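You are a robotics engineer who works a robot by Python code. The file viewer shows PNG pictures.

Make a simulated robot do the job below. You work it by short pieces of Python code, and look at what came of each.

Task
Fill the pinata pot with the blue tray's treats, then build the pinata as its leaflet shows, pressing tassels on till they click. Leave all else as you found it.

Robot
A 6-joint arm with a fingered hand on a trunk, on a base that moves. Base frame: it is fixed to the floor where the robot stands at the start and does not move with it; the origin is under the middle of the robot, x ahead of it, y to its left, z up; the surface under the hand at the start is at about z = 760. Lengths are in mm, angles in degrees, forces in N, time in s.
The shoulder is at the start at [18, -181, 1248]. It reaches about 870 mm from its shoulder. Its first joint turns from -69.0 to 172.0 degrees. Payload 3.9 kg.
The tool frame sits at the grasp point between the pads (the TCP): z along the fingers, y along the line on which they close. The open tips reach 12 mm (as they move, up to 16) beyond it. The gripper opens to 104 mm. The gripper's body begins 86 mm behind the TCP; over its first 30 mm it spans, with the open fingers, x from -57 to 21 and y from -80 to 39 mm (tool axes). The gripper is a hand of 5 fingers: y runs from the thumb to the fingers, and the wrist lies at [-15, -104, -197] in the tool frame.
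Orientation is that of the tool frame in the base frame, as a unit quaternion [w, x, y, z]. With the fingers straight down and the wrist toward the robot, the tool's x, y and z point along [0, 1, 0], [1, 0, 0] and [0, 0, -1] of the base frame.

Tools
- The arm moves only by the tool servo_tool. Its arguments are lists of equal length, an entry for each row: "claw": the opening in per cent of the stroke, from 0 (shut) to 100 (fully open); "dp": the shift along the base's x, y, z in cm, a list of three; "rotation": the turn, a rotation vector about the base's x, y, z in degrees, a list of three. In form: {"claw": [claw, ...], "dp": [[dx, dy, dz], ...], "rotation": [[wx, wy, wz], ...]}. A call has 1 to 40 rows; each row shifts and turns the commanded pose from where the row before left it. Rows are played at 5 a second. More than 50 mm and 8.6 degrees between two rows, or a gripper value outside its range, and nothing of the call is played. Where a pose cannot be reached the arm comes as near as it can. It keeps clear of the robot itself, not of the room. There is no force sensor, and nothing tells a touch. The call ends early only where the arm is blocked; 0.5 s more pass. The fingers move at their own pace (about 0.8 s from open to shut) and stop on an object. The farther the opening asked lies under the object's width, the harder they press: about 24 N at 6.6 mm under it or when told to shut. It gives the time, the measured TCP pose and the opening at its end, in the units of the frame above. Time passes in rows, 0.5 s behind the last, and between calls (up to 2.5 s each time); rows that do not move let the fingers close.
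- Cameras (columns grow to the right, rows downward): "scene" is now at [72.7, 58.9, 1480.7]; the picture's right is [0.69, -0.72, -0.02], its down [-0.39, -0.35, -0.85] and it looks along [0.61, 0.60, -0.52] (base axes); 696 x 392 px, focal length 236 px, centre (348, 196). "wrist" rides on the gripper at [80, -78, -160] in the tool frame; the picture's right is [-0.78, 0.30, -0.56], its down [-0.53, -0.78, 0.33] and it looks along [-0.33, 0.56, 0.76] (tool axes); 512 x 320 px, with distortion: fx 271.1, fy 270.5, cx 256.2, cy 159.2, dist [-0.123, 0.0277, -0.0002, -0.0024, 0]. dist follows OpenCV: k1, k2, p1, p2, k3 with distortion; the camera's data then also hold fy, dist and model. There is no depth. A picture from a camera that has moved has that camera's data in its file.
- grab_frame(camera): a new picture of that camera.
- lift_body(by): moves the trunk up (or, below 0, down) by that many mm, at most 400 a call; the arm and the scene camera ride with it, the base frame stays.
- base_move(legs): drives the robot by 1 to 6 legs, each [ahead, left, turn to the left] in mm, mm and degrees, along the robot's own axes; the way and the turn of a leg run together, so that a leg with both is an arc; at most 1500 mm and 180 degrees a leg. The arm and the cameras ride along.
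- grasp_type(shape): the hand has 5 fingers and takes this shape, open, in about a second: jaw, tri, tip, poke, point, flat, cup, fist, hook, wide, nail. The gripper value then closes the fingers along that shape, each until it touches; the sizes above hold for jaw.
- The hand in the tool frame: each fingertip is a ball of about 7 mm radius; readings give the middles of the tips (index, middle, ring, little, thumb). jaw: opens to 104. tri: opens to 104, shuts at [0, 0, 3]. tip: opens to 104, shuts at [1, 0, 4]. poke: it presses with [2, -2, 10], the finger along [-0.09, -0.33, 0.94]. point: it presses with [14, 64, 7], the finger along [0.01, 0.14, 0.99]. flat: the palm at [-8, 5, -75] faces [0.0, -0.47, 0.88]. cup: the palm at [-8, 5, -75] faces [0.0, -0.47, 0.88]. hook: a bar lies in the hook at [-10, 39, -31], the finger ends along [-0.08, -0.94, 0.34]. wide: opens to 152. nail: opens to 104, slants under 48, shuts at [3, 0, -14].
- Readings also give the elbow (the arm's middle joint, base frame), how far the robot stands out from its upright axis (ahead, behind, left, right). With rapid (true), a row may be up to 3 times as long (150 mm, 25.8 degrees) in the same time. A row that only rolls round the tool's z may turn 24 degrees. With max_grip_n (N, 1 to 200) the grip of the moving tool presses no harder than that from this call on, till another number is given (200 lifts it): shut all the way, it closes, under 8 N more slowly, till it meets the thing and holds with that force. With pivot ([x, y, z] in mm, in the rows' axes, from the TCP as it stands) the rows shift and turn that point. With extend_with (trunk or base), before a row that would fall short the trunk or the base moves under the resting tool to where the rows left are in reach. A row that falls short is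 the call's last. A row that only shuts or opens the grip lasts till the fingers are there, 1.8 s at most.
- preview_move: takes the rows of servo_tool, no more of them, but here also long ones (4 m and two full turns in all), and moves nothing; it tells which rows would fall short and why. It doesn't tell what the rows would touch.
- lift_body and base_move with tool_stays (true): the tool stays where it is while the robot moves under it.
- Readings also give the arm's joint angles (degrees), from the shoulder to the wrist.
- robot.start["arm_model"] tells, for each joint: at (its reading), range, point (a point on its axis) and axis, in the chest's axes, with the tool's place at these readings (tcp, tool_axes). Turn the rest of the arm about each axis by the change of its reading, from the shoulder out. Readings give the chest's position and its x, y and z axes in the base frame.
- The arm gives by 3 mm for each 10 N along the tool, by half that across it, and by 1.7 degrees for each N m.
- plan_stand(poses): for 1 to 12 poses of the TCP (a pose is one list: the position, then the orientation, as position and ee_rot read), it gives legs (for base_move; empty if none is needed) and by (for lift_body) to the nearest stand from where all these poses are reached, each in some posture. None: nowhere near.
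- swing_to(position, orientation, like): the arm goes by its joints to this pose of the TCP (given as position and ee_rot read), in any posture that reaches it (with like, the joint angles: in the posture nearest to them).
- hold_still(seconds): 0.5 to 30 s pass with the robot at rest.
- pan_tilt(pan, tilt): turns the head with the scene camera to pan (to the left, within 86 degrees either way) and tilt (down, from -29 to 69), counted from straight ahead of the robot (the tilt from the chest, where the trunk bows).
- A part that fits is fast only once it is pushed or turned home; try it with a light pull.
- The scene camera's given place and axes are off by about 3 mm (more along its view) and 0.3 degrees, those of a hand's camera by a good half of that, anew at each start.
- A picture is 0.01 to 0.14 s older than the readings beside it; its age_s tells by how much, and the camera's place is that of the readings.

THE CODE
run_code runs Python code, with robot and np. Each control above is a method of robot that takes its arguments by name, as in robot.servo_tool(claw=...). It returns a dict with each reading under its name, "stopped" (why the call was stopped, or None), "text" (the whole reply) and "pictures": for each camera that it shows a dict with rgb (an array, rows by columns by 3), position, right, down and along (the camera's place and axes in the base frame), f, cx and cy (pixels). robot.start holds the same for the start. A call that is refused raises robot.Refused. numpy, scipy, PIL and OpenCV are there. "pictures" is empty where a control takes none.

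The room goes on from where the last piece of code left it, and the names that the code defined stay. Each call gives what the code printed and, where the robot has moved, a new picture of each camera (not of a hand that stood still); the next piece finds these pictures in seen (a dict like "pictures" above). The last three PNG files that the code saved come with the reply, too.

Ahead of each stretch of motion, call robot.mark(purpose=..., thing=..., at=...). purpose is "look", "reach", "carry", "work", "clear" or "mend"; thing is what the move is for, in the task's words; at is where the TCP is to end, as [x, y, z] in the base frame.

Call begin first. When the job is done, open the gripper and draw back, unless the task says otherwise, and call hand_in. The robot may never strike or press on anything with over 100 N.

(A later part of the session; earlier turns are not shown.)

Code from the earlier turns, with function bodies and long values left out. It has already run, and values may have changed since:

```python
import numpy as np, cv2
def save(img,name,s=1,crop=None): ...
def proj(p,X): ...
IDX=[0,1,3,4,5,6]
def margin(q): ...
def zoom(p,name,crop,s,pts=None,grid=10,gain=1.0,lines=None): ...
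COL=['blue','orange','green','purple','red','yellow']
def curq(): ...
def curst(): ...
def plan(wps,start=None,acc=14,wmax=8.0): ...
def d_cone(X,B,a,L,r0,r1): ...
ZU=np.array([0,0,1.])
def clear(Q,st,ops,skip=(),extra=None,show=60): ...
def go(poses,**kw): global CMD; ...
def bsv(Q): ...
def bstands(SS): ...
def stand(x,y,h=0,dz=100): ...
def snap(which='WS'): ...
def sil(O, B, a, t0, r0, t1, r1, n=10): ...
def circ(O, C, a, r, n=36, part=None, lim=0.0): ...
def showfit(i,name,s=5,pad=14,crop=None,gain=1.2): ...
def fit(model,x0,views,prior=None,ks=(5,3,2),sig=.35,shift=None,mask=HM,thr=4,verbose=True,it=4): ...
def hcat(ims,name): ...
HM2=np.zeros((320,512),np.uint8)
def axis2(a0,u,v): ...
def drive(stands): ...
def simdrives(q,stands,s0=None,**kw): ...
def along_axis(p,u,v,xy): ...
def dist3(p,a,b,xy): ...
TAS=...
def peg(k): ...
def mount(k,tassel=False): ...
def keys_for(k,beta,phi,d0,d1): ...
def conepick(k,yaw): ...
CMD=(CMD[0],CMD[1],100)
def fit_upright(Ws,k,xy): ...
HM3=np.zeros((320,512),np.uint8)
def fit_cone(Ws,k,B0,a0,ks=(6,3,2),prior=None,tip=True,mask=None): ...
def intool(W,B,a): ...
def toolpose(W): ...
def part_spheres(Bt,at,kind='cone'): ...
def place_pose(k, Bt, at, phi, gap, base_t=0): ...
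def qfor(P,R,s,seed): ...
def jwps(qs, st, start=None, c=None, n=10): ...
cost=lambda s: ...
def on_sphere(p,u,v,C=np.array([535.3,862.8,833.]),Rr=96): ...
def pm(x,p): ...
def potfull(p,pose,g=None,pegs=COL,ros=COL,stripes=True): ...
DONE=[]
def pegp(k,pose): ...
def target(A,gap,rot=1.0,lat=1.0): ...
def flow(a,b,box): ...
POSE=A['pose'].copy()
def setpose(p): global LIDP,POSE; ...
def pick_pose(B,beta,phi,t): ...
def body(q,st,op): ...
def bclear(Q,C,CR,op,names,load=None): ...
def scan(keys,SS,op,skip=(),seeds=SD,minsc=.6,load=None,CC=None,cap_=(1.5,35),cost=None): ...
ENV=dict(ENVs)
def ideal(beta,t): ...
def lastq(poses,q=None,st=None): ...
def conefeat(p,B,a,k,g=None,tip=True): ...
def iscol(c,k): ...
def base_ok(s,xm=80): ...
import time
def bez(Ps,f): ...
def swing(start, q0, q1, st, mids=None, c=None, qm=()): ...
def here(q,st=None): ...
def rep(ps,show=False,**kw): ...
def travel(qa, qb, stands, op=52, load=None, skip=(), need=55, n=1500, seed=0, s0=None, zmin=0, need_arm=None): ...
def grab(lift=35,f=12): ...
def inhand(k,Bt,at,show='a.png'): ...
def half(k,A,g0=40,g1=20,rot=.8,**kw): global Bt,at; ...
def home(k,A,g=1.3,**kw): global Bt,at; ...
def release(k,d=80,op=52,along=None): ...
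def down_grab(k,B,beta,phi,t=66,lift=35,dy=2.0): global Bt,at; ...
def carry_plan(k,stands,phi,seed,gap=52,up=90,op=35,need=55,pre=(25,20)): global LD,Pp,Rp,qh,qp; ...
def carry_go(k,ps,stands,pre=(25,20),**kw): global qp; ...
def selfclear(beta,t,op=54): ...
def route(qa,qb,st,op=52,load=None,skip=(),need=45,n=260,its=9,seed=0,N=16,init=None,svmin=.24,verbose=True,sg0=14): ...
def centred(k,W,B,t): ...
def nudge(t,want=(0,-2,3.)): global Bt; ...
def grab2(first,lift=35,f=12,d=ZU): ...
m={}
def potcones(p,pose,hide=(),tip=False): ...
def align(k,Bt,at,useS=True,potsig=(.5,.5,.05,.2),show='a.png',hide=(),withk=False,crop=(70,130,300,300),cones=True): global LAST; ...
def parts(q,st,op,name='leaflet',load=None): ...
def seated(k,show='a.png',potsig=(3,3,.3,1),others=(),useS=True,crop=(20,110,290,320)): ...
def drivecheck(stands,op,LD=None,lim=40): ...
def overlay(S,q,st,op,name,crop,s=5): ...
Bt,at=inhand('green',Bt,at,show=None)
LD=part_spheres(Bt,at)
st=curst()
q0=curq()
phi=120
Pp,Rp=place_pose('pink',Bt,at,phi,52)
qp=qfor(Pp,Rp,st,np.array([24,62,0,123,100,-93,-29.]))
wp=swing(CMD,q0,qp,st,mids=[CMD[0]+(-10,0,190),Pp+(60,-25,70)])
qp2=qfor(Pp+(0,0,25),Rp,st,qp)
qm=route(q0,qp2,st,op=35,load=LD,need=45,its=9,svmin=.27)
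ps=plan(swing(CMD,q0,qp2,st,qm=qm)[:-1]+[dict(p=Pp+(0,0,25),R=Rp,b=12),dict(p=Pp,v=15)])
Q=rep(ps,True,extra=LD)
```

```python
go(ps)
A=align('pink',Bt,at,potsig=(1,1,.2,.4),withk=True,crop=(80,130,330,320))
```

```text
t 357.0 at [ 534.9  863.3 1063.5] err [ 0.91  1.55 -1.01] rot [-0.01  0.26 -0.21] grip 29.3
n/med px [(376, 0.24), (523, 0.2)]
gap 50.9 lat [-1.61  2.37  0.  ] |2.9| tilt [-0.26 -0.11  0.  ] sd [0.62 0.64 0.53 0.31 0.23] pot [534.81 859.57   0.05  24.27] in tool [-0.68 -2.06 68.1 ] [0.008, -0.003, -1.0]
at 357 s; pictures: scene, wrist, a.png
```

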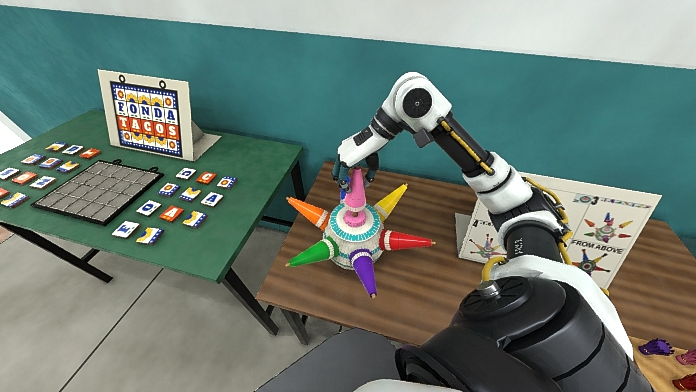

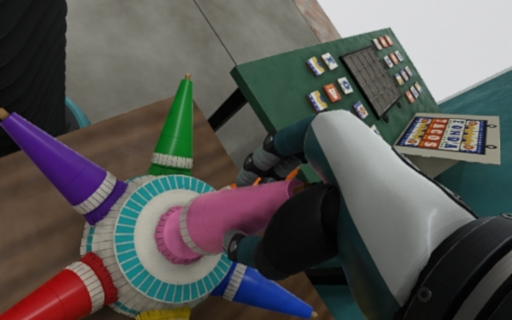

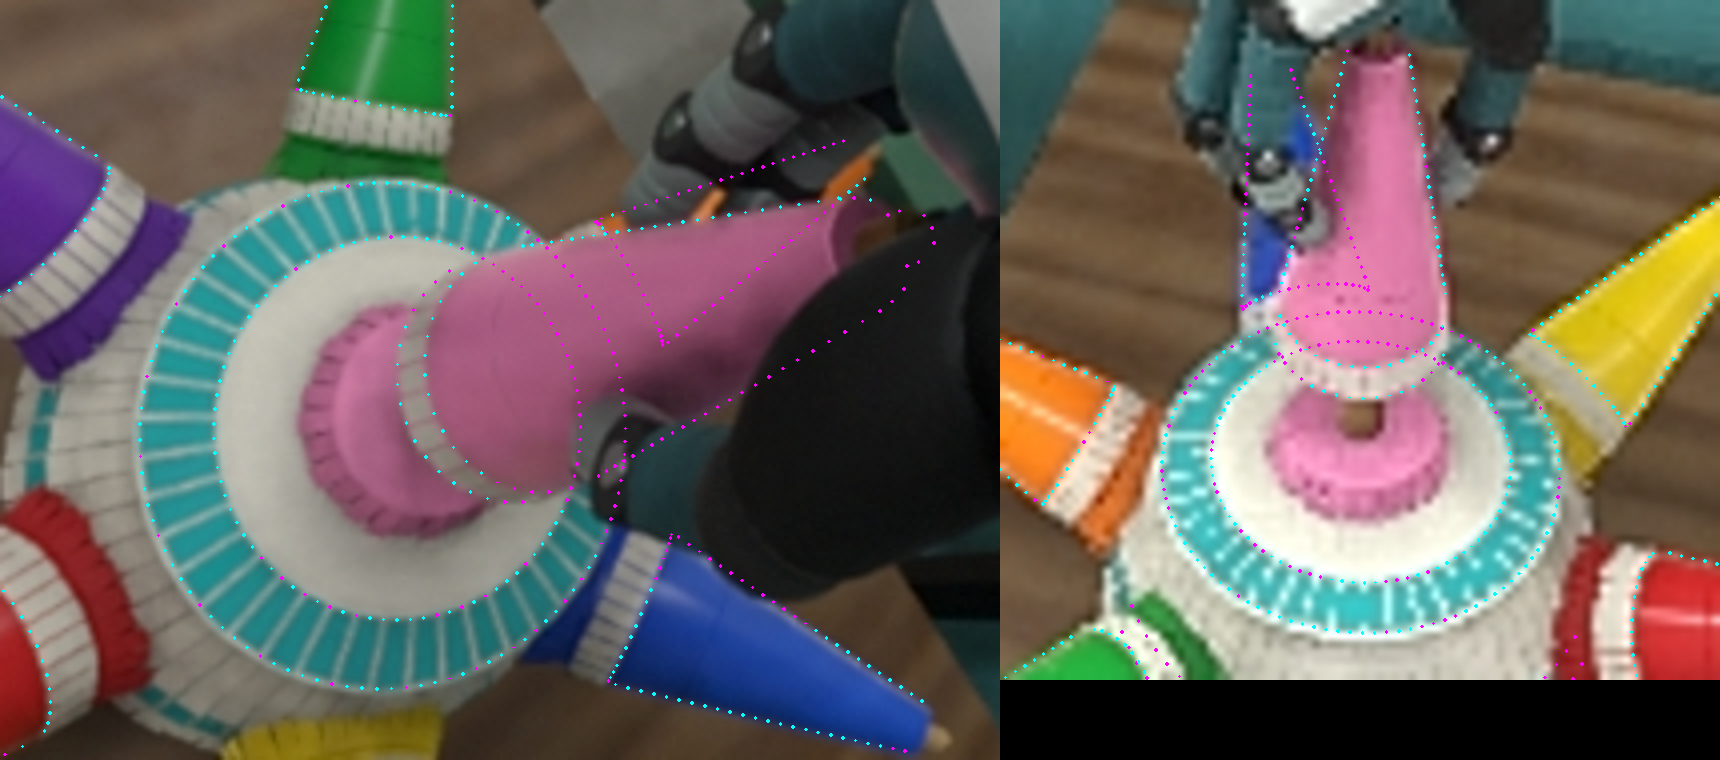

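```python
A=half('pink',A,crop=(80,130,330,320))
if np.linalg.norm(A['lat'])<1.6 and A['gap']<23: A=home('pink',A,g=0.5,crop=(80,130,330,320))
```

```text
rows 5 ikerr 0.0002 margin 21 maxdq 1 qend [ 19.  61. 123.  97. -90. -32.] clear {'pot': (44, 4, 'hand')}
t 358.4 at [ 536.8  860.5 1033.1] err [ 1.3   0.88 -0.53] rot [ 0.2   0.35 -0.22] grip 29.3
n/med px [(377, 0.27), (519, 0.2)]
gap 20.0 lat [0.38 0.09 0.  ] |0.4| tilt [ 0.14 -0.22  0.  ] sd [0.45 0.46 0.49 0.27 0.21] pot [535.1  859.49   0.    24.26] in tool [-0.81 -2.24 68.62] [0.003, 0.005, -1.0]
t 359.5 at [ 534.5  860.9 1015.3] err [-0.71  1.39  1.13] rot [ 0.07 -0.17 -0.1 ] grip 28.0
n/med px [(362, 0.26), (521, 0.21)]
gap 3.4 lat [-0.12 -0.1   0.  ] |0.2| tilt [ 0.14  0.13 -0.  ] sd [0.72 0.75 0.52 0.33 0.22] pot [534.57 859.25   0.01  24.27] in tool [-0.12 -2.71 67.83] [0.001, 0.0, -1.0]
at 360 s; pictures: scene, wrist, a.png
```

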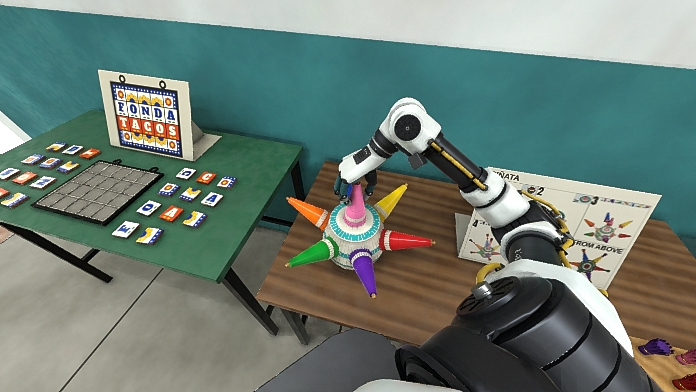

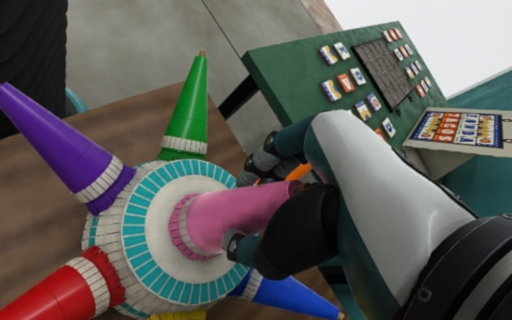

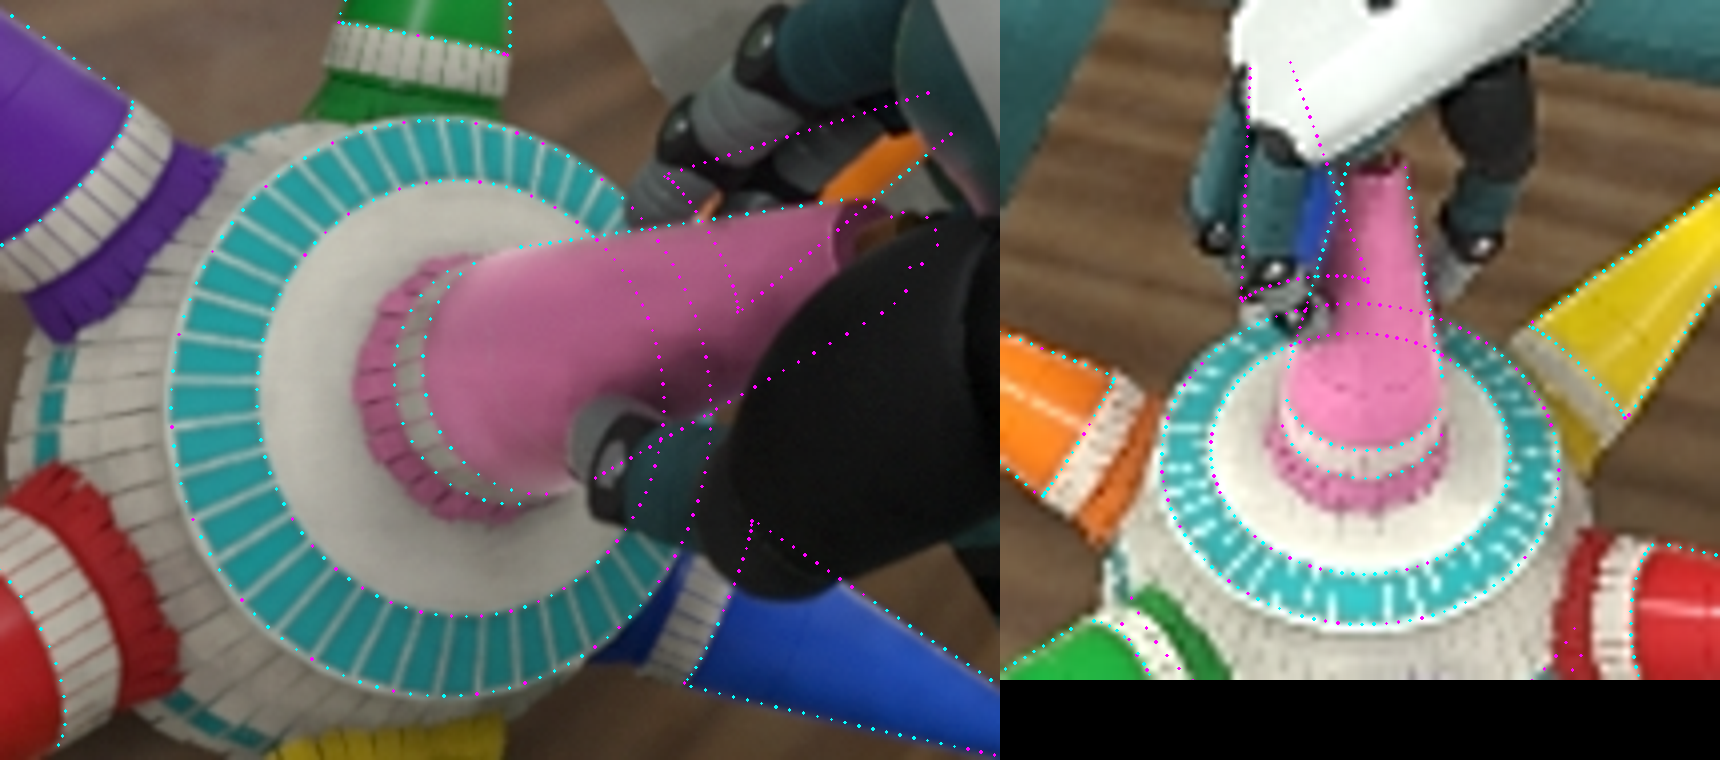

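```python
mount('pink');setpose((A['pose']+POSE)/2)
PAIR={'orange':'blue','blue':'orange','pink':'red','yellow':'purple','red':'green','purple':'yellow','green':'pink'}
TSEAT=122.1;TG=32
t0=time.time()
SS=[(x,y,h,0) for x in range(-440,81,40) for y in range(300,1501,50) for h in range(-30,101,10)];SS=[s for s in SS if base_ok(s)];CC=bstands(SS)
old=dict(ENV)
for k in COL+['pink']: mount(k,True)
RES={}
for k in COL+['pink']:
    for beta in (0,-30,-45,-60):
        Bi,ai=ideal(beta,TG);best=[]
        for phi in range(-120,121,30):
            keys=[place_pose(k,Bi,ai,phi,g,TSEAT) for g in (0,50)]
            o=scan(keys,SS,45,skip=('tassels','c_'+k),CC=CC,cap_=(1.4,45),cost=lambda s:.0001*np.hypot(s[1]-600,s[0]+100))
            if o and o[0][0]>.55: best.append((phi,)+o[0])
        best.sort(key=lambda r:-r[1]);RES[k,beta]=best
        print(k,beta,[(b[0],b[1],b[5][:3],b[6]) for b in best[:3]])
ENV.update(old);print(time.time()-t0)
```

```text
blue 0 []
blue -30 []
blue -45 []
blue -60 []
orange 0 [(-60, 0.95, (-120, 1100, 40), [47, 5, 49, -49, -94, -11]), (-90, 0.94, (-120, 1150, 40), [39, 8, 53, -64, -91, 15]), (-120, 0.93, (-80, 1250, 30), [32, 5, 56, -82, -91, 42])]
orange -30 [(-60, 0.96, (-120, 1000, 50), [44, 6, 52, -48, -92, -48]), (-90, 0.95, (-120, 1050, 50), [38, 8, 47, -66, -89, -19]), (-30, 0.94, (-160, 1200, 30), [50, 7, 53, -25, -93, -89])]
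orange -45 [(-60, 0.97, (-120, 900, 60), [42, 9, 54, -45, -89, -58]), (-90, 0.96, (-120, 1000, 60), [29, 14, 57, -64, -89, -33]), (-30, 0.95, (-200, 1100, 40), [51, 13, 53, -16, -90, -99])]
orange -60 [(-60, 0.97, (-120, 850, 60), [40, 5, 56, -49, -80, -69]), (-30, 0.97, (-200, 850, 80), [26, 48, 71, 18, -93, -80]), (-90, 0.94, (-240, 1200, 70), [-22, 58, 74, -21, -78, -18])]
green 0 [(-120, 1.0, (-120, 600, 90), [17, 8, 77, -79, -93, 35]), (-90, 1.0, (-120, 600, 90), [16, 8, 89, -62, -91, 2]), (-60, 0.99, (-200, 600, 80), [30, 9, 79, -41, -88, -32])]
green -30 [(-120, 1.0, (-120, 600, 90), [15, 7, 72, -86, -85, -1]), (-90, 1.0, (-80, 600, 100), [3, 12, 98, -61, -91, -34]), (-60, 1.0, (-120, 600, 90), [12, 10, 102, -39, -93, -71])]
green -45 [(-120, 1.0, (-80, 600, 100), [3, 12, 79, -86, -89, -12]), (-90, 1.0, (-120, 600, 100), [-7, 20, 102, -56, -82, -42]), (-60, 1.0, (-120, 600, 90), [4, 12, 111, -33, -86, -85])]
green -60 [(-120, 1.0, (-80, 600, 100), [-2, 14, 79, -93, -83, -17]), (-90, 1.0, (-80, 600, 100), [-13, 14, 105, -66, -71, -50]), (-60, 1.0, (-120, 600, 90), [-5, 18, 119, -25, -77, -93])]
purple 0 [(120, 0.99, (-200, 550, 80), [-17, 15, 109, -72, -92, 142]), (-120, 0.98, (-280, 550, 40), [7, 5, 109, 34, -30, -78]), (-90, 0.98, (-280, 550, 40), [12, 7, 110, 33, -54, -97])]
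purple -30 [(120, 0.99, (-200, 650, 70), [-17, 10, 110, -82, -88, 97]), (-120, 0.98, (-240, 450, 80), [-32, 54, 98, -88, -39, 49]), (-90, 0.98, (-280, 550, 40), [9, 16, 108, 53, -50, -150])]
purple -45 [(-120, 0.99, (-200, 500, 70), [-27, 47, 98, -124, -32, 58]), (120, 0.99, (-200, 650, 70), [-11, 9, 102, -89, -94, 84]), (90, 0.98, (-280, 750, 50), [5, 9, 101, -66, -89, 85])]
purple -60 [(120, 0.99, (-240, 650, 60), [6, 5, 81, -100, -91, 78]), (-90, 0.98, (-160, 750, 20), [0, 35, 108, 109, -66, 150]), (-60, 0.97, (-320, 750, 30), [29, 37, 77, 88, -92, 144])]
red 0 [(30, 1.0, (-120, 600, 20), [30, 10, 95, 28, -91, 103]), (60, 1.0, (-80, 600, 30), [2, 29, 117, 32, -61, 99]), (90, 1.0, (-120, 600, 30), [3, 31, 106, 42, -35, 64])]
red -30 [(30, 1.0, (-120, 600, 30), [27, 21, 100, 25, -94, 70]), (60, 1.0, (-80, 600, 30), [9, 19, 117, 16, -71, 55]), (90, 1.0, (-80, 600, 20), [8, 5, 113, 22, -48, 12])]
red -45 [(60, 1.0, (-120, 600, 30), [17, 11, 109, 1, -73, 37]), (90, 1.0, (-80, 600, 30), [-2, 10, 117, -3, -38, 23]), (30, 0.99, (-160, 600, 40), [26, 32, 96, 24, -94, 63])]
red -60 [(60, 1.0, (-120, 600, 30), [19, 1, 105, -19, -72, 26]), (120, 1.0, (-80, 600, 40), [-19, 37, 98, -114, -32, 133]), (30, 0.99, (-200, 550, 30), [53, 3, 59, -11, -86, 39])]
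yellow 0 [(30, 0.77, (80, 550, 60), [25, 56, 71, 85, -88, 63])]
yellow -30 [(30, 0.95, (80, 500, 60), [35, 44, 72, 62, -90, 26]), (60, 0.58, (80, 400, 70), [18, 58, 78, 85, -56, 9])]
yellow -45 [(30, 0.98, (80, 550, 60), [21, 54, 89, 64, -83, 22]), (60, 0.67, (80, 300, 80), [12, 60, 82, 66, -44, 15])]
yellow -60 [(30, 0.99, (0, 650, 50), [37, 42, 74, 45, -87, -8]), (60, 0.98, (0, 600, 40), [38, 30, 74, 56, -67, -30]), (0, 0.58, (80, 700, 60), [11, 66, 90, 65, -100, 25])]
pink 0 [(-30, 0.99, (-160, 600, 80), [-18, 115, 95, 80, -86, 123]), (0, 0.99, (-160, 550, 50), [72, 3, 48, -26, -91, 41]), (30, 0.99, (-160, 550, 50), [68, 8, 59, -5, -89, 12])]
pink -30 [(-30, 0.99, (-240, 650, 80), [-30, 117, 78, 76, -78, 71]), (0, 0.99, (-160, 600, 50), [62, 2, 62, -32, -89, -5]), (30, 0.99, (-160, 600, 50), [56, 8, 80, -6, -90, -31])]
pink -45 [(30, 1.0, (-120, 600, 50), [45, 2, 96, -15, -86, -46]), (60, 1.0, (-120, 600, 50), [41, 19, 105, 27, -88, -60]), (90, 1.0, (-120, 600, 50), [45, 33, 95, 65, -88, -82])]
pink -60 [(0, 1.0, (-120, 600, 60), [42, 5, 87, -48, -82, -27]), (30, 1.0, (-120, 600, 60), [30, 17, 110, -13, -79, -45]), (60, 1.0, (-120, 600, 40), [40, 3, 102, 21, -76, -83])]
172.58161735534668
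at 360 s; pictures: none, as the robot has not moved
```

```python
t0=time.time()
SS=[(x,y,h,dz) for x in (20,55,82) for y in list(range(550,801,25))+list(range(1450,1701,50)) for h in range(-20,91,5) for dz in (-50,0,50)];SS=[s for s in SS if base_ok(s,85)];CC=bstands(SS)
for beta in (-50,-60,-70,-80,-90):
    Bi,ai=ideal(beta,TG);best=[]
    for phi in range(-75,106,15):
        keys=[place_pose('blue',Bi,ai,phi,g,TSEAT) for g in (0,30)]
        o=scan(keys,SS,45,skip=('tassels','c_blue'),CC=CC,cap_=(1.2,40),minsc=.5)
        if o and o[0][0]>.4: best.append((phi,)+o[0])
    best.sort(key=lambda r:-r[1]);print(beta);[print('   ',b) for b in best[:4]]
print(time.time()-t0)
```

```text
-50
    (0, 0.64, 0.76, 44, 'c_pink', (82, 750, 85, 50), [10, 67, 67, 69, -94, -24])
    (15, 0.63, 0.76, 52, 'c_pink', (82, 750, 80, 50), [18, 63, 64, 73, -93, -36])
    (30, 0.58, 0.69, 49, 'wall', (82, 750, 80, 0), [8, 77, 66, 102, -85, -46])
    (-15, 0.54, 0.65, 35, 'c_pink', (82, 750, 90, 50), [6, 67, 64, 62, -99, -14])
-60
    (15, 0.99, 1.18, 53, 'c_pink', (82, 750, 75, 50), [19, 58, 74, 66, -90, -39])
    (0, 0.89, 1.1, 35, 'c_pink', (82, 750, 80, 50), [14, 60, 76, 57, -95, -28])
    (30, 0.89, 1.07, 55, 'c_pink', (82, 750, 70, 0), [28, 59, 73, 77, -93, -49])
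    (-60, 0.83, 0.99, 82, 'c_orange', (82, 1500, 35, -50), [22, 56, 53, -2, -82, -58])
-70
    (-60, 1.0, 1.31, 70, 'c_orange', (55, 1450, 30, -50), [32, 44, 54, -18, -79, -68])
    (-45, 1.0, 1.33, 79, 'c_orange', (55, 1450, 25, -50), [40, 41, 56, -7, -82, -83])
    (0, 1.0, 1.29, 40, 'c_pink', (82, 725, 80, 50), [12, 59, 82, 51, -91, -29])
    (15, 1.0, 1.54, 47, 'c_pink', (82, 750, 70, 50), [20, 51, 82, 55, -89, -43])
-80
    (-75, 1.0, 1.32, 50, 'c_orange', (55, 1450, 30, -50), [27, 41, 50, -38, -70, -58])
    (-60, 1.0, 1.26, 40, 'c_orange', (20, 1450, 35, -50), [21, 52, 57, -11, -71, -68])
    (-45, 1.0, 1.32, 60, 'c_orange', (20, 1450, 30, -50), [30, 50, 60, 3, -74, -83])
    (-30, 1.0, 1.29, 97, 'c_orange', (55, 1450, 25, 50), [27, 45, 58, 15, -68, -92])
-90
    (-45, 1.0, 1.23, 42, 'c_orange', (82, 1600, 15, -50), [36, 47, 54, 8, -55, -106])
    (-30, 1.0, 1.27, 85, 'c_orange', (82, 1550, 15, 0), [34, 46, 57, 23, -62, -113])
    (-15, 1.0, 1.26, 88, 'c_pink', (55, 1450, 25, 50), [18, 56, 65, 46, -64, -105])
    (15, 1.0, 1.31, 49, 'c_pink', (82, 750, 70, 50), [0, 60, 100, 49, -67, -37])
25.628533124923706
at 360 s; pictures: none, as the robot has not moved
```

```python
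ZM=764.5
SSt=[(x,y,h,0) for x in range(-400,21,30) for y in range(-250,451,50) for h in range(-10,71,10)];SSt=[s for s in SSt if base_ok(s)];CCt=bstands(SSt)
def tpick_scan(c,beta,phis=range(-90,121,15),want=(-150,400,35),t=30):
    B=np.r_[TAS[c],ZM]
    for phi in phis:
        P,R=pick_pose(B,beta,phi,t)
        o=scan([(P,R),(P+(0,0,70),R)],SSt,45,skip=('t_'+c,),CC=CCt,cap_=(1.4,25),cost=lambda s:.0002*np.hypot(s[0]-want[0],s[1]-want[1])+.002*abs(s[2]-want[2]))
        if o and o[0][0]>.3: print(c,beta,phi,o[:2])
tpick_scan('green',-45)
```

```text
green -45 45 [(0.38, 0.92, 10, 't_orange', (-220, 350, 20, 0), [9, 60, 45, 121, -60, -147]), (0.37, 0.73, 10, 't_orange', (-160, 400, 10, 0), [22, 54, 40, 108, -71, -150])]
green -45 60 [(0.71, 1.24, 19, 't_orange', (-220, 250, 20, 0), [8, 57, 60, 114, -64, -144]), (0.71, 1.07, 19, 't_orange', (-130, 350, 10, 0), [15, 55, 50, 111, -78, -154])]
green -45 75 [(0.72, 1.13, 19, 'table', (-250, 150, 30, 0), [4, 59, 60, 119, -67, -149]), (0.71, 1.38, 19, 'table', (-190, 200, 20, 0), [8, 55, 64, 112, -73, -149])]
green -45 90 [(0.71, 1.32, 19, 'table', (-220, 100, 30, 0), [7, 56, 64, 113, -78, -152]), (0.71, 1.11, 19, 'table', (-250, 100, 30, 0), [20, 51, 51, 104, -85, -155])]
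green -45 105 [(0.42, 0.7, 12, 't_blue', (-190, 100, 30, 0), [13, 53, 59, 107, -93, -162]), (0.42, 0.78, 12, 't_blue', (-160, 100, 30, 0), [1, 58, 69, 116, -86, -160])]
at 360 s; pictures: none, as the robot has not moved
```

```python
beta,phi,tg=-45,68,30;S1=(-200,200,22,0);st1=stand(*S1);Bc=np.r_[TAS['green'],ZM]
Pk,Rk=pick_pose(Bc,beta,phi,tg);qk=qfor(Pk,Rk,S1,np.array([8,55,0,64,112,-70,-147.]));print(qk[IDX].round(),bsv(qk[None]),clear([qk],st1,46),Rk.round(2))
Ppre=Pk+(0,0,45)-25*Rk[:,2];qpre=qfor(Ppre,Rk,S1,qk);print(qpre[IDX].round(),bsv(qpre[None]),clear([qpre],st1,46))
st=curst();P0,R0,_=CMD
s0,s1,qr=release('pink',80,op=50)
qh=travel(qr,qpre,[S1],need=60,op=46);simdrives(qh,[S1],op=46)
qm1=route(qr,qh,st,need=60,n=150,its=6,op=46)
ps=[s0]+plan([dict(p=s1[0],b=12)]+swing(s1,qr,qh,st,qm=qm1,c=44),start=s0);Q=rep(ps,True)
Ph,Rh=here(qh,st1);ps2=plan(swing((Ph,Rh,44),qh,qpre,st1),start=(Ph,Rh,44));Q=rep(ps2,True,q=qh,st=st1)
```

```text
[  -1.   59.   70.  119.  -62. -145.] [0.39] {'table': (20, 0, 'hand'), 't_yellow': (43, 0, 'hand'), 't_blue': (29, 0, 'hand'), 't_orange': (24, 0, 'hand'), 't_green': (9, 0, 'hand')} [[-0.66 -0.36  0.66]
 [-0.26  0.93  0.26]
 [-0.71  0.   -0.71]]
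[ -17.   78.   80.  143.  -51. -149.] [0.23] {'t_blue': (54, 0, 'hand'), 't_orange': (52, 0, 'hand'), 't_green': (30, 0, 'hand')}
travel [ 20.  67.  98. 102. -93. -58.] cost 607 clear 65 sv 0.33 here [ 646.  786. 1007.] there [ 339.  -37. 1004.]
drive {'pot': (73, 'hand'), 'c_yellow': (75, 'hand'), 'c_pink': (65, 'hand')} maxx 58 legs 395 tcp end [ 338.89  -36.72 1004.28]
route cost 330 len 330 sv 0.32 clear [23. 35. 49. 59. 66. 69. 70. 70. 71. 73. 72. 70. 70. 69. 67. 62.]
rows 12 ikerr 0.0001 margin 18 maxdq 7 qend [ 20.  67.  98. 102. -93. -58.] clear {'pot': (33, 0, 'hand'), 'c_pink': (8, 0, 'hand')}
  sv min 0.32 j2 min 59
[[ 535  860 1014   17   59  122   95  -90  -34]
 [ 535  860 1023   18   60  122   96  -90  -33]
 [ 535  860 1043   21   61  122   98  -92  -32]
 [ 535  860 1075   26   61  122  101  -95  -29]
 [ 552  864 1108   32   61  118  103  -97  -28]
 [ 587  866 1128   36   62  112  103  -95  -31]
 [ 621  847 1121   35   64  105  104  -95  -37]
 [ 638  822 1094   32   66  102  104  -95  -43]
 [ 645  800 1061   27   68  100  104  -95  -49]
 [ 646  788 1033   23   68   99  103  -94  -54]
 [ 644  786 1014   21   67   99  103  -93  -57]
 [ 644  787 1006   20   67   98  102  -93  -58]]
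rows 10 ikerr 0.0002 margin 21 maxdq 14 qend [ -17.   78.   80.  143.  -51. -149.] clear {'t_blue': (54, 9, 'hand'), 't_orange': (50, 7, 'hand'), 't_green': (30, 9, 'hand')}
  sv min 0.23 j2 min 67
[[ 339  -36  999   19   67   98  103  -92  -61]
 [ 338  -36  987   17   68   97  106  -89  -66]
 [ 338  -36  968   13   69   95  110  -84  -76]
 [ 340  -39  946    7   71   92  116  -78  -89]
 [ 343  -47  924    2   72   90  122  -72 -103]
 [ 349  -61  903   -4   74   87  129  -66 -117]
 [ 356  -82  884   -9   75   84  135  -60 -130]
 [ 360 -102  870  -14   77   82  139  -55 -140]
 [ 363 -116  862  -16   77   81  142  -52 -146]
 [ 364 -122  859  -17   78   80  143  -51 -149]]
at 360 s; pictures: none, as the robot has not moved
```

```python
S1=(-230,180,20,0);st1=stand(*S1);qk=qfor(Pk,Rk,S1,qk);qpre=qfor(Ppre,Rk,S1,qk);print(qk[IDX].round(),qpre[IDX].round(),bsv(np.array([qk,qpre])))
robot.mark(purpose='clear',thing='pink cone',at=[float(v) for v in s1[0]])
go(ps[:5])
pose,W,S=seated('pink',crop=(80,130,330,320));DONE.append('pink');setpose((pose+POSE)/2)
```

```text
[  13.   50.   64.  105.  -68. -141.] [   2.   63.   79.  117.  -61. -134.] [0.39 0.37]
t 362.0 at [ 551.6  865.8 1107.8] err [-0.4   1.41 -0.39] rot [ 0.06  0.21 -0.2 ] grip 52.5
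n/med px [(327, 0.17), (434, 0.17)]
gap 3.3 lat [0.07 0.14 0.  ] el 89.8 az -88.8 sd [0.77 0.78 0.57 0.19 0.15] pot [533.13 858.82   0.14  24.22]
at 362 s; pictures: scene, wrist, a.png
```

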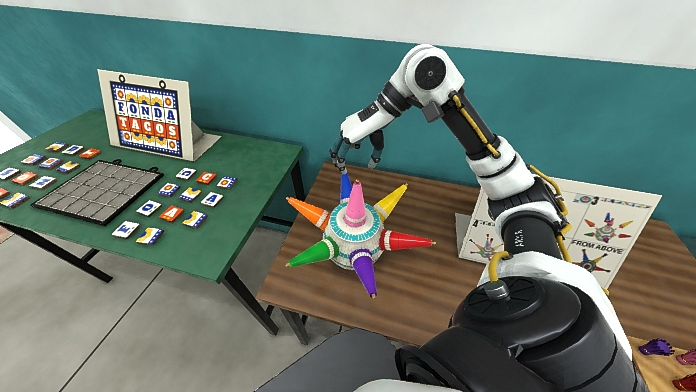

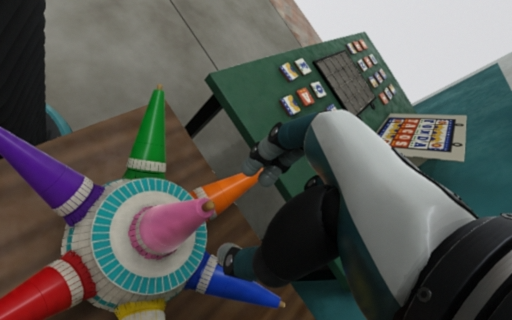

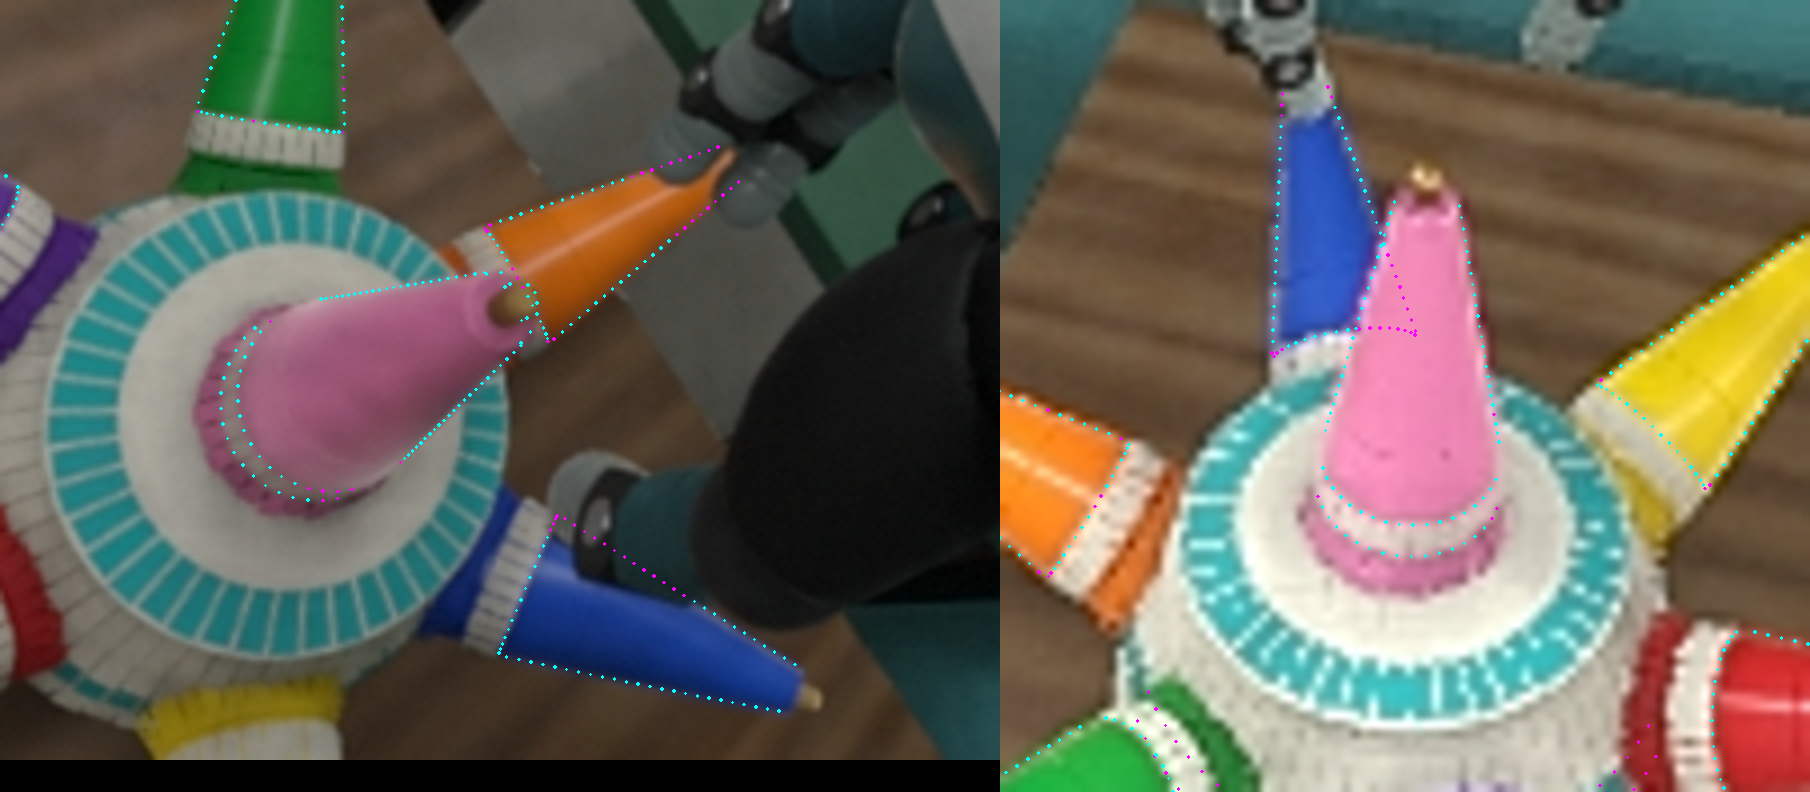

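```python
robot.mark(purpose='reach',thing='green tassel',at=[float(v) for v in Pk])
go(ps[5:]);drivecheck([S1],46);drive([S1[:3]])
Wa,S=snap()
st=curst();q0=curq();qpre=qfor(Ppre,Rk,st,qpre)
ps=plan(swing(CMD,q0,qpre,st));ps[-1]=(Ppre,Rk,44);Q=rep(ps);go(ps)
W,S=snap();save(W['rgb'],'w.png',3)
```

```text
t 364.0 at [ 644.3  788.3 1006.5] err [0.58 1.72 0.17] rot [ 0.05  0.12 -0.15] grip 45.9
drive clear {'pot': 74, 'pegs': 107, 'c_yellow': 78, 'c_pink': 63, 'c_red': 96, 'leaflet': 98}
base [-234.4, 180.3, 19.7] tcp [297.3, -73.7, 1005.5] t 369.3 grip 45.9
rows 10 ikerr 0.0002 margin 23 maxdq 11 qend [   3.   62.   78.  115.  -62. -134.] clear {'t_blue': (54, 9, 'hand'), 't_orange': (52, 9, 'hand'), 't_green': (30, 9, 'hand')}
  sv min 0.34 j2 min 62
t 371.8 at [ 363.5 -123.8  860.2] err [-0.54 -1.65  0.9 ] rot [ 0.08  0.07 -0.32] grip 45.8
at 372 s; pictures: scene, wrist, w.png
```

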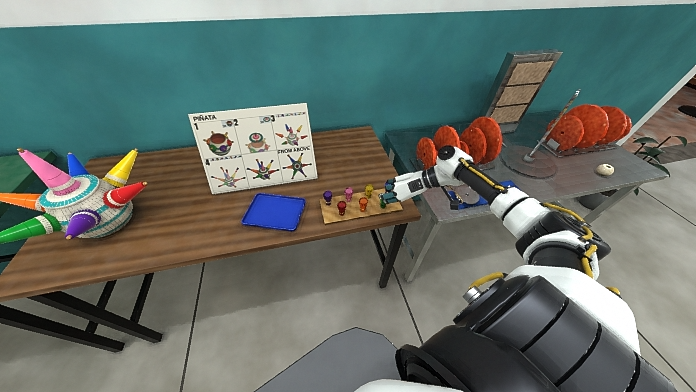

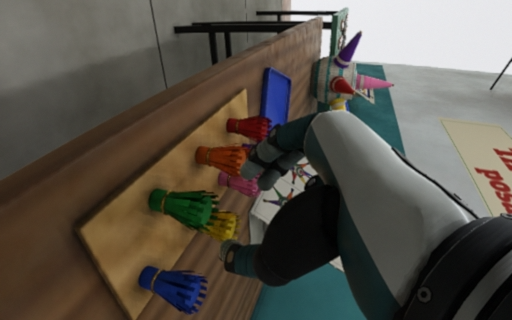

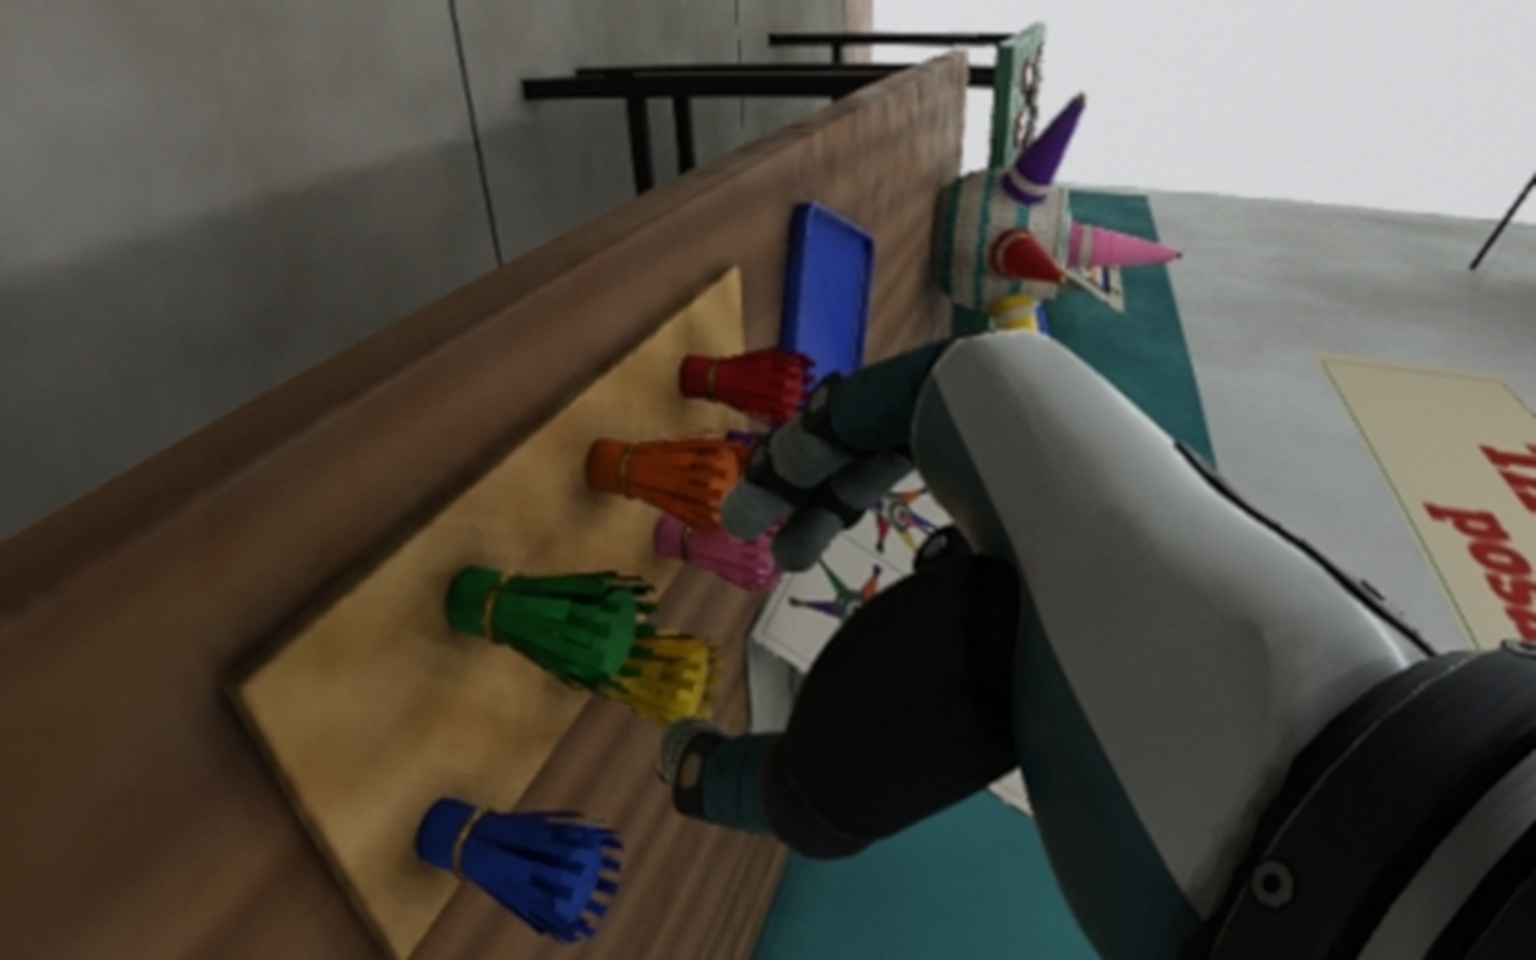

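```python
def tdraw(p,B,a,ts=((0,10),(13,10),(51,13.5))):
    return [proj(p,circ(p['position'],B+t*a,a,r,24)[0]) for t,r in ts]
hcat([zoom(W,None,(140,175,230,240),10,pts=np.vstack(tdraw(W,Bc,ZU)),gain=1.7,grid=0),zoom(W,None,(130,255,220,320),10,gain=1.7,grid=0)],'a.png')
```

```text
at 372 s; pictures: a.png
```

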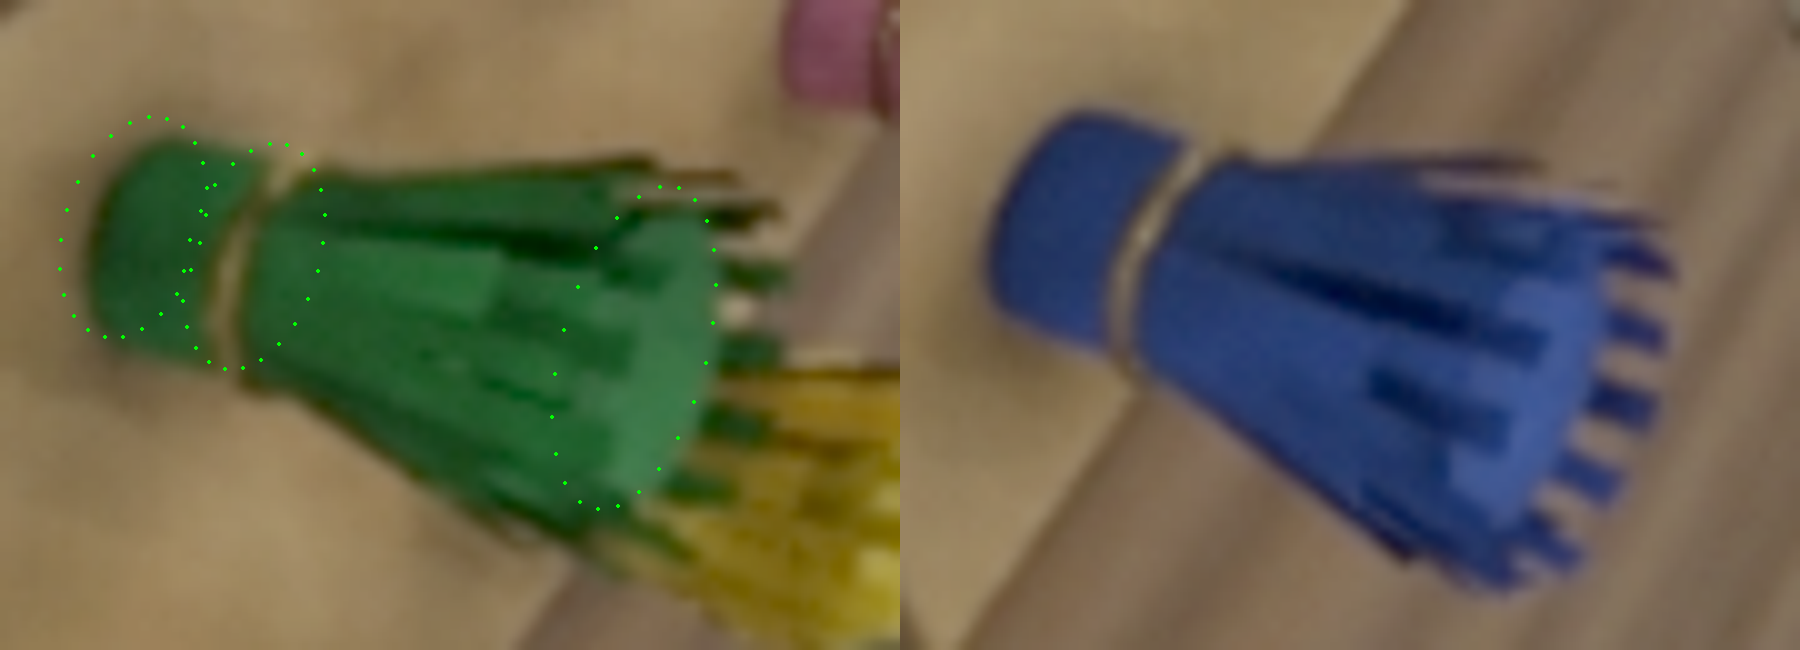

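```python
TGm=np.array([9.2,12.0,14.5,10.8,15.0,51.,12.8])  # collar r, ring low, ring high, skirt r at 20, skirt r at 38, top height, top r
def tasfeat(p,B,a,k,g=None,top=True,skirt=True):
    rc,tl,th,r20,r38,H,rH=TGm if g is None else g;O=p['position'];F=[]
    d=O-B;up=(d@a)/np.linalg.norm(d)
    X,T,U=circ(O,B,a,rc,14,'near' if up>0 else 'far',.15);F.append((X,T,U*.3-a,k,None,1.8))
    F.append((*sil(O,B,a,2,rc,tl-2,rc,6),k,None,1.8))
    X,T,U=circ(O,B+tl*a,a,rc,9,'near',.5);F.append((X,T,a+0*U,k,'any',1.5))
    X,T,U=circ(O,B+th*a,a,rc+.3,9,'near',.5);F.append((X,T,-a+0*U,k,'any',1.5))
    if skirt: F.append((*sil(O,B,a,20,r20,38,r38,4),k,None,2.0))
    if top and up>0:
        X,T,U=circ(O,B+H*a,a,rH,12,'far',.2);F.append((X,T,U*.5+a,k,None,1.8))
    return F
_iscol0=iscol
def iscol(c,k):
    if k=='any': return np.ones(len(c),bool)
    return _iscol0(c,k)
zoom(Wa,'b.png',(0,0,512,320),2,pts=np.vstack([np.vstack(tdraw(Wa,np.r_[TAS[c],ZM],ZU)) for c in TAS]),gain=1.5,grid=0)
cs=['green','blue','orange','red']
W['mask']=HM2
def m(x,p): return sum([tasfeat(p,np.r_[x[8+2*i:10+2*i],x[7]],ZU,c,x[:7]) for i,c in enumerate(cs)],[])
x0=np.r_[TGm,ZM,np.concatenate([TAS[c] for c in cs])]
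x,sd=fit(m,x0,[W],ks=(4,2.5,1.5,1.2),prior=lambda x:np.r_[(x[7]-ZM)/.5,(x[8:]-x0[8:])/3],thr=3)
print(x,sd);showfit(0,'a.png',6,gain=1.7)
```

```text
n/med px [(175, 0.16)]
[   9.79   13.94   16.61   10.64   14.95   50.4    12.76  765.07  385.08 -114.09  445.32 -154.13  383.74  -35.42  385.14   47.92] [0.1  0.23 0.2  0.21 0.24 0.44 0.61 0.43 0.48 0.46 0.65 0.32 0.52 0.74 0.5  0.94]
at 372 s; pictures: b.png, a.png
```

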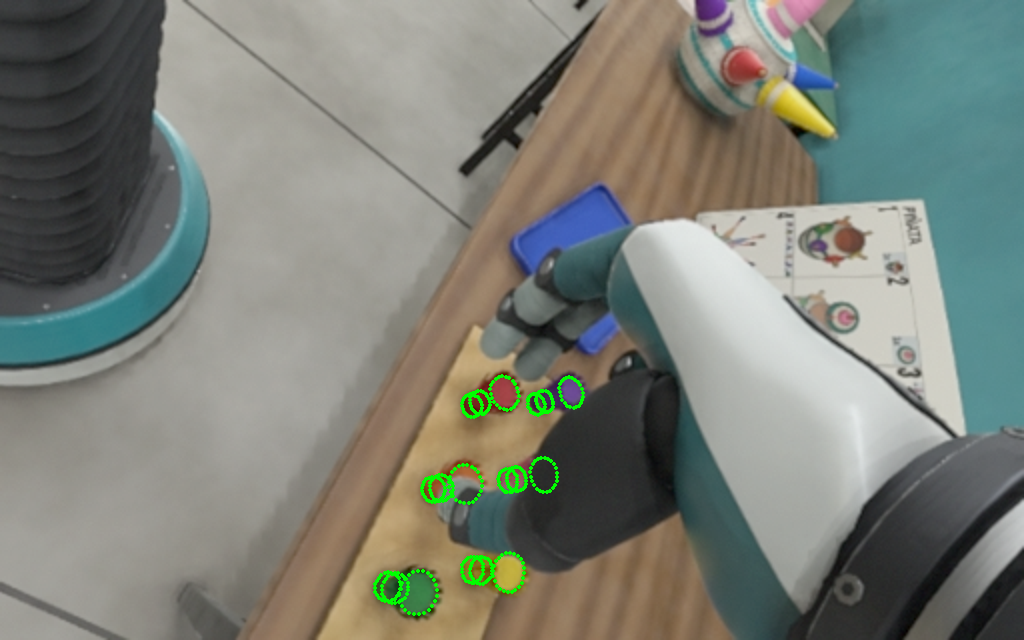

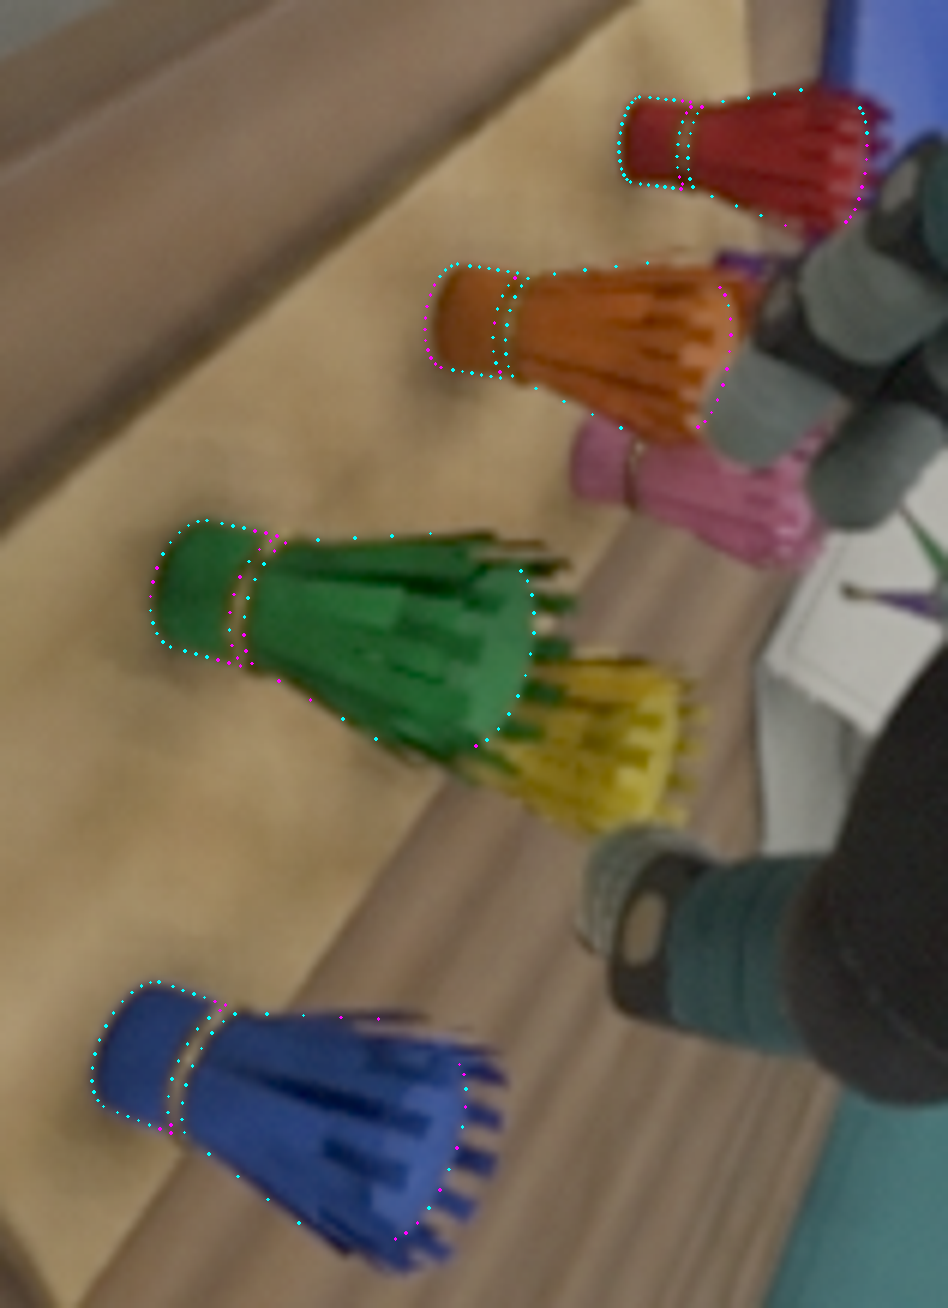

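```python
TGm=x[:7].copy();ZM=765.0
for i,c in enumerate(cs): TAS[c]=tuple(x[8+2*i:10+2*i])
def addtas(c): ENV['t_'+c]=lambda X,B=np.array([*TAS[c],ZM]):d_cone(X,B,ZU,56,10,17)
for c in TAS: addtas(c)
def fit_tas(Ws,c,B0,a0,prior=None,mask=None,ks=(4,2.5,1.5,1.2),top=True,shift=None):
    pr=None if prior is None else (lambda x:prior(x[:3],axis2(a0,x[3],x[4])))
    x,sd=fit(lambda x,p:tasfeat(p,x[:3],axis2(a0,x[3],x[4]),c,top=top),np.r_[B0,0,0],Ws,ks=ks,mask=HM3 if mask is None else mask,prior=pr,thr=3,shift=shift);return x[:3],axis2(a0,x[3],x[4]),sd
upright=lambda B_,a_:np.r_[(B_[2]-ZM)/.8,np.degrees(a_[:2])/.5]
Bc=np.r_[TAS['green'],ZM];Pk,Rk=pick_pose(Bc,beta,phi,tg);Pk=Pk+2*Rk[:,1]
ps=plan([dict(p=Pk-18*Rk[:,2]+(0,0,12),R=Rk,v=22,b=12),dict(p=Pk,v=12)]);Q=rep(ps);print([clear([q],curst(),46)['t_green'][0] for q in Q]);go(ps)
W=snap('W')
B,a,sd=fit_tas([W],'green',Bc,ZU,prior=upright,mask=HM2);Bt,at=intool(W,B,a);print(B,a,sd,'grasp in tool',Bt+tg*at);showfit(0,'a.png',8,crop=(180,150,310,270),gain=1.6)
```

```text
rows 5 ikerr 0.0001 margin 31 maxdq 4 qend [  15.   49.   62.  103.  -70. -141.] clear {'table': (20, 4, 'hand'), 't_yellow': (41, 4, 'hand'), 't_blue': (31, 4, 'hand'), 't_orange': (22, 4, 'hand'), 't_green': (6, 3, 'hand')}
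  sv min 0.38 j2 min 49
[22, 9, 6, 6, 7]
t 373.6 at [ 382.8 -113.5  797.1] err [ 0.43 -0.51 -0.02] rot [-0.07  0.04 -0.26] grip 45.8
n/med px [(20, 0.18)]
[ 385.21 -113.2   764.52] [-0. -0.  1.] [1.   1.01 0.66 0.49 0.47] grasp in tool [-2.3  -3.44  3.94]
at 374 s; pictures: scene, wrist, a.png
```

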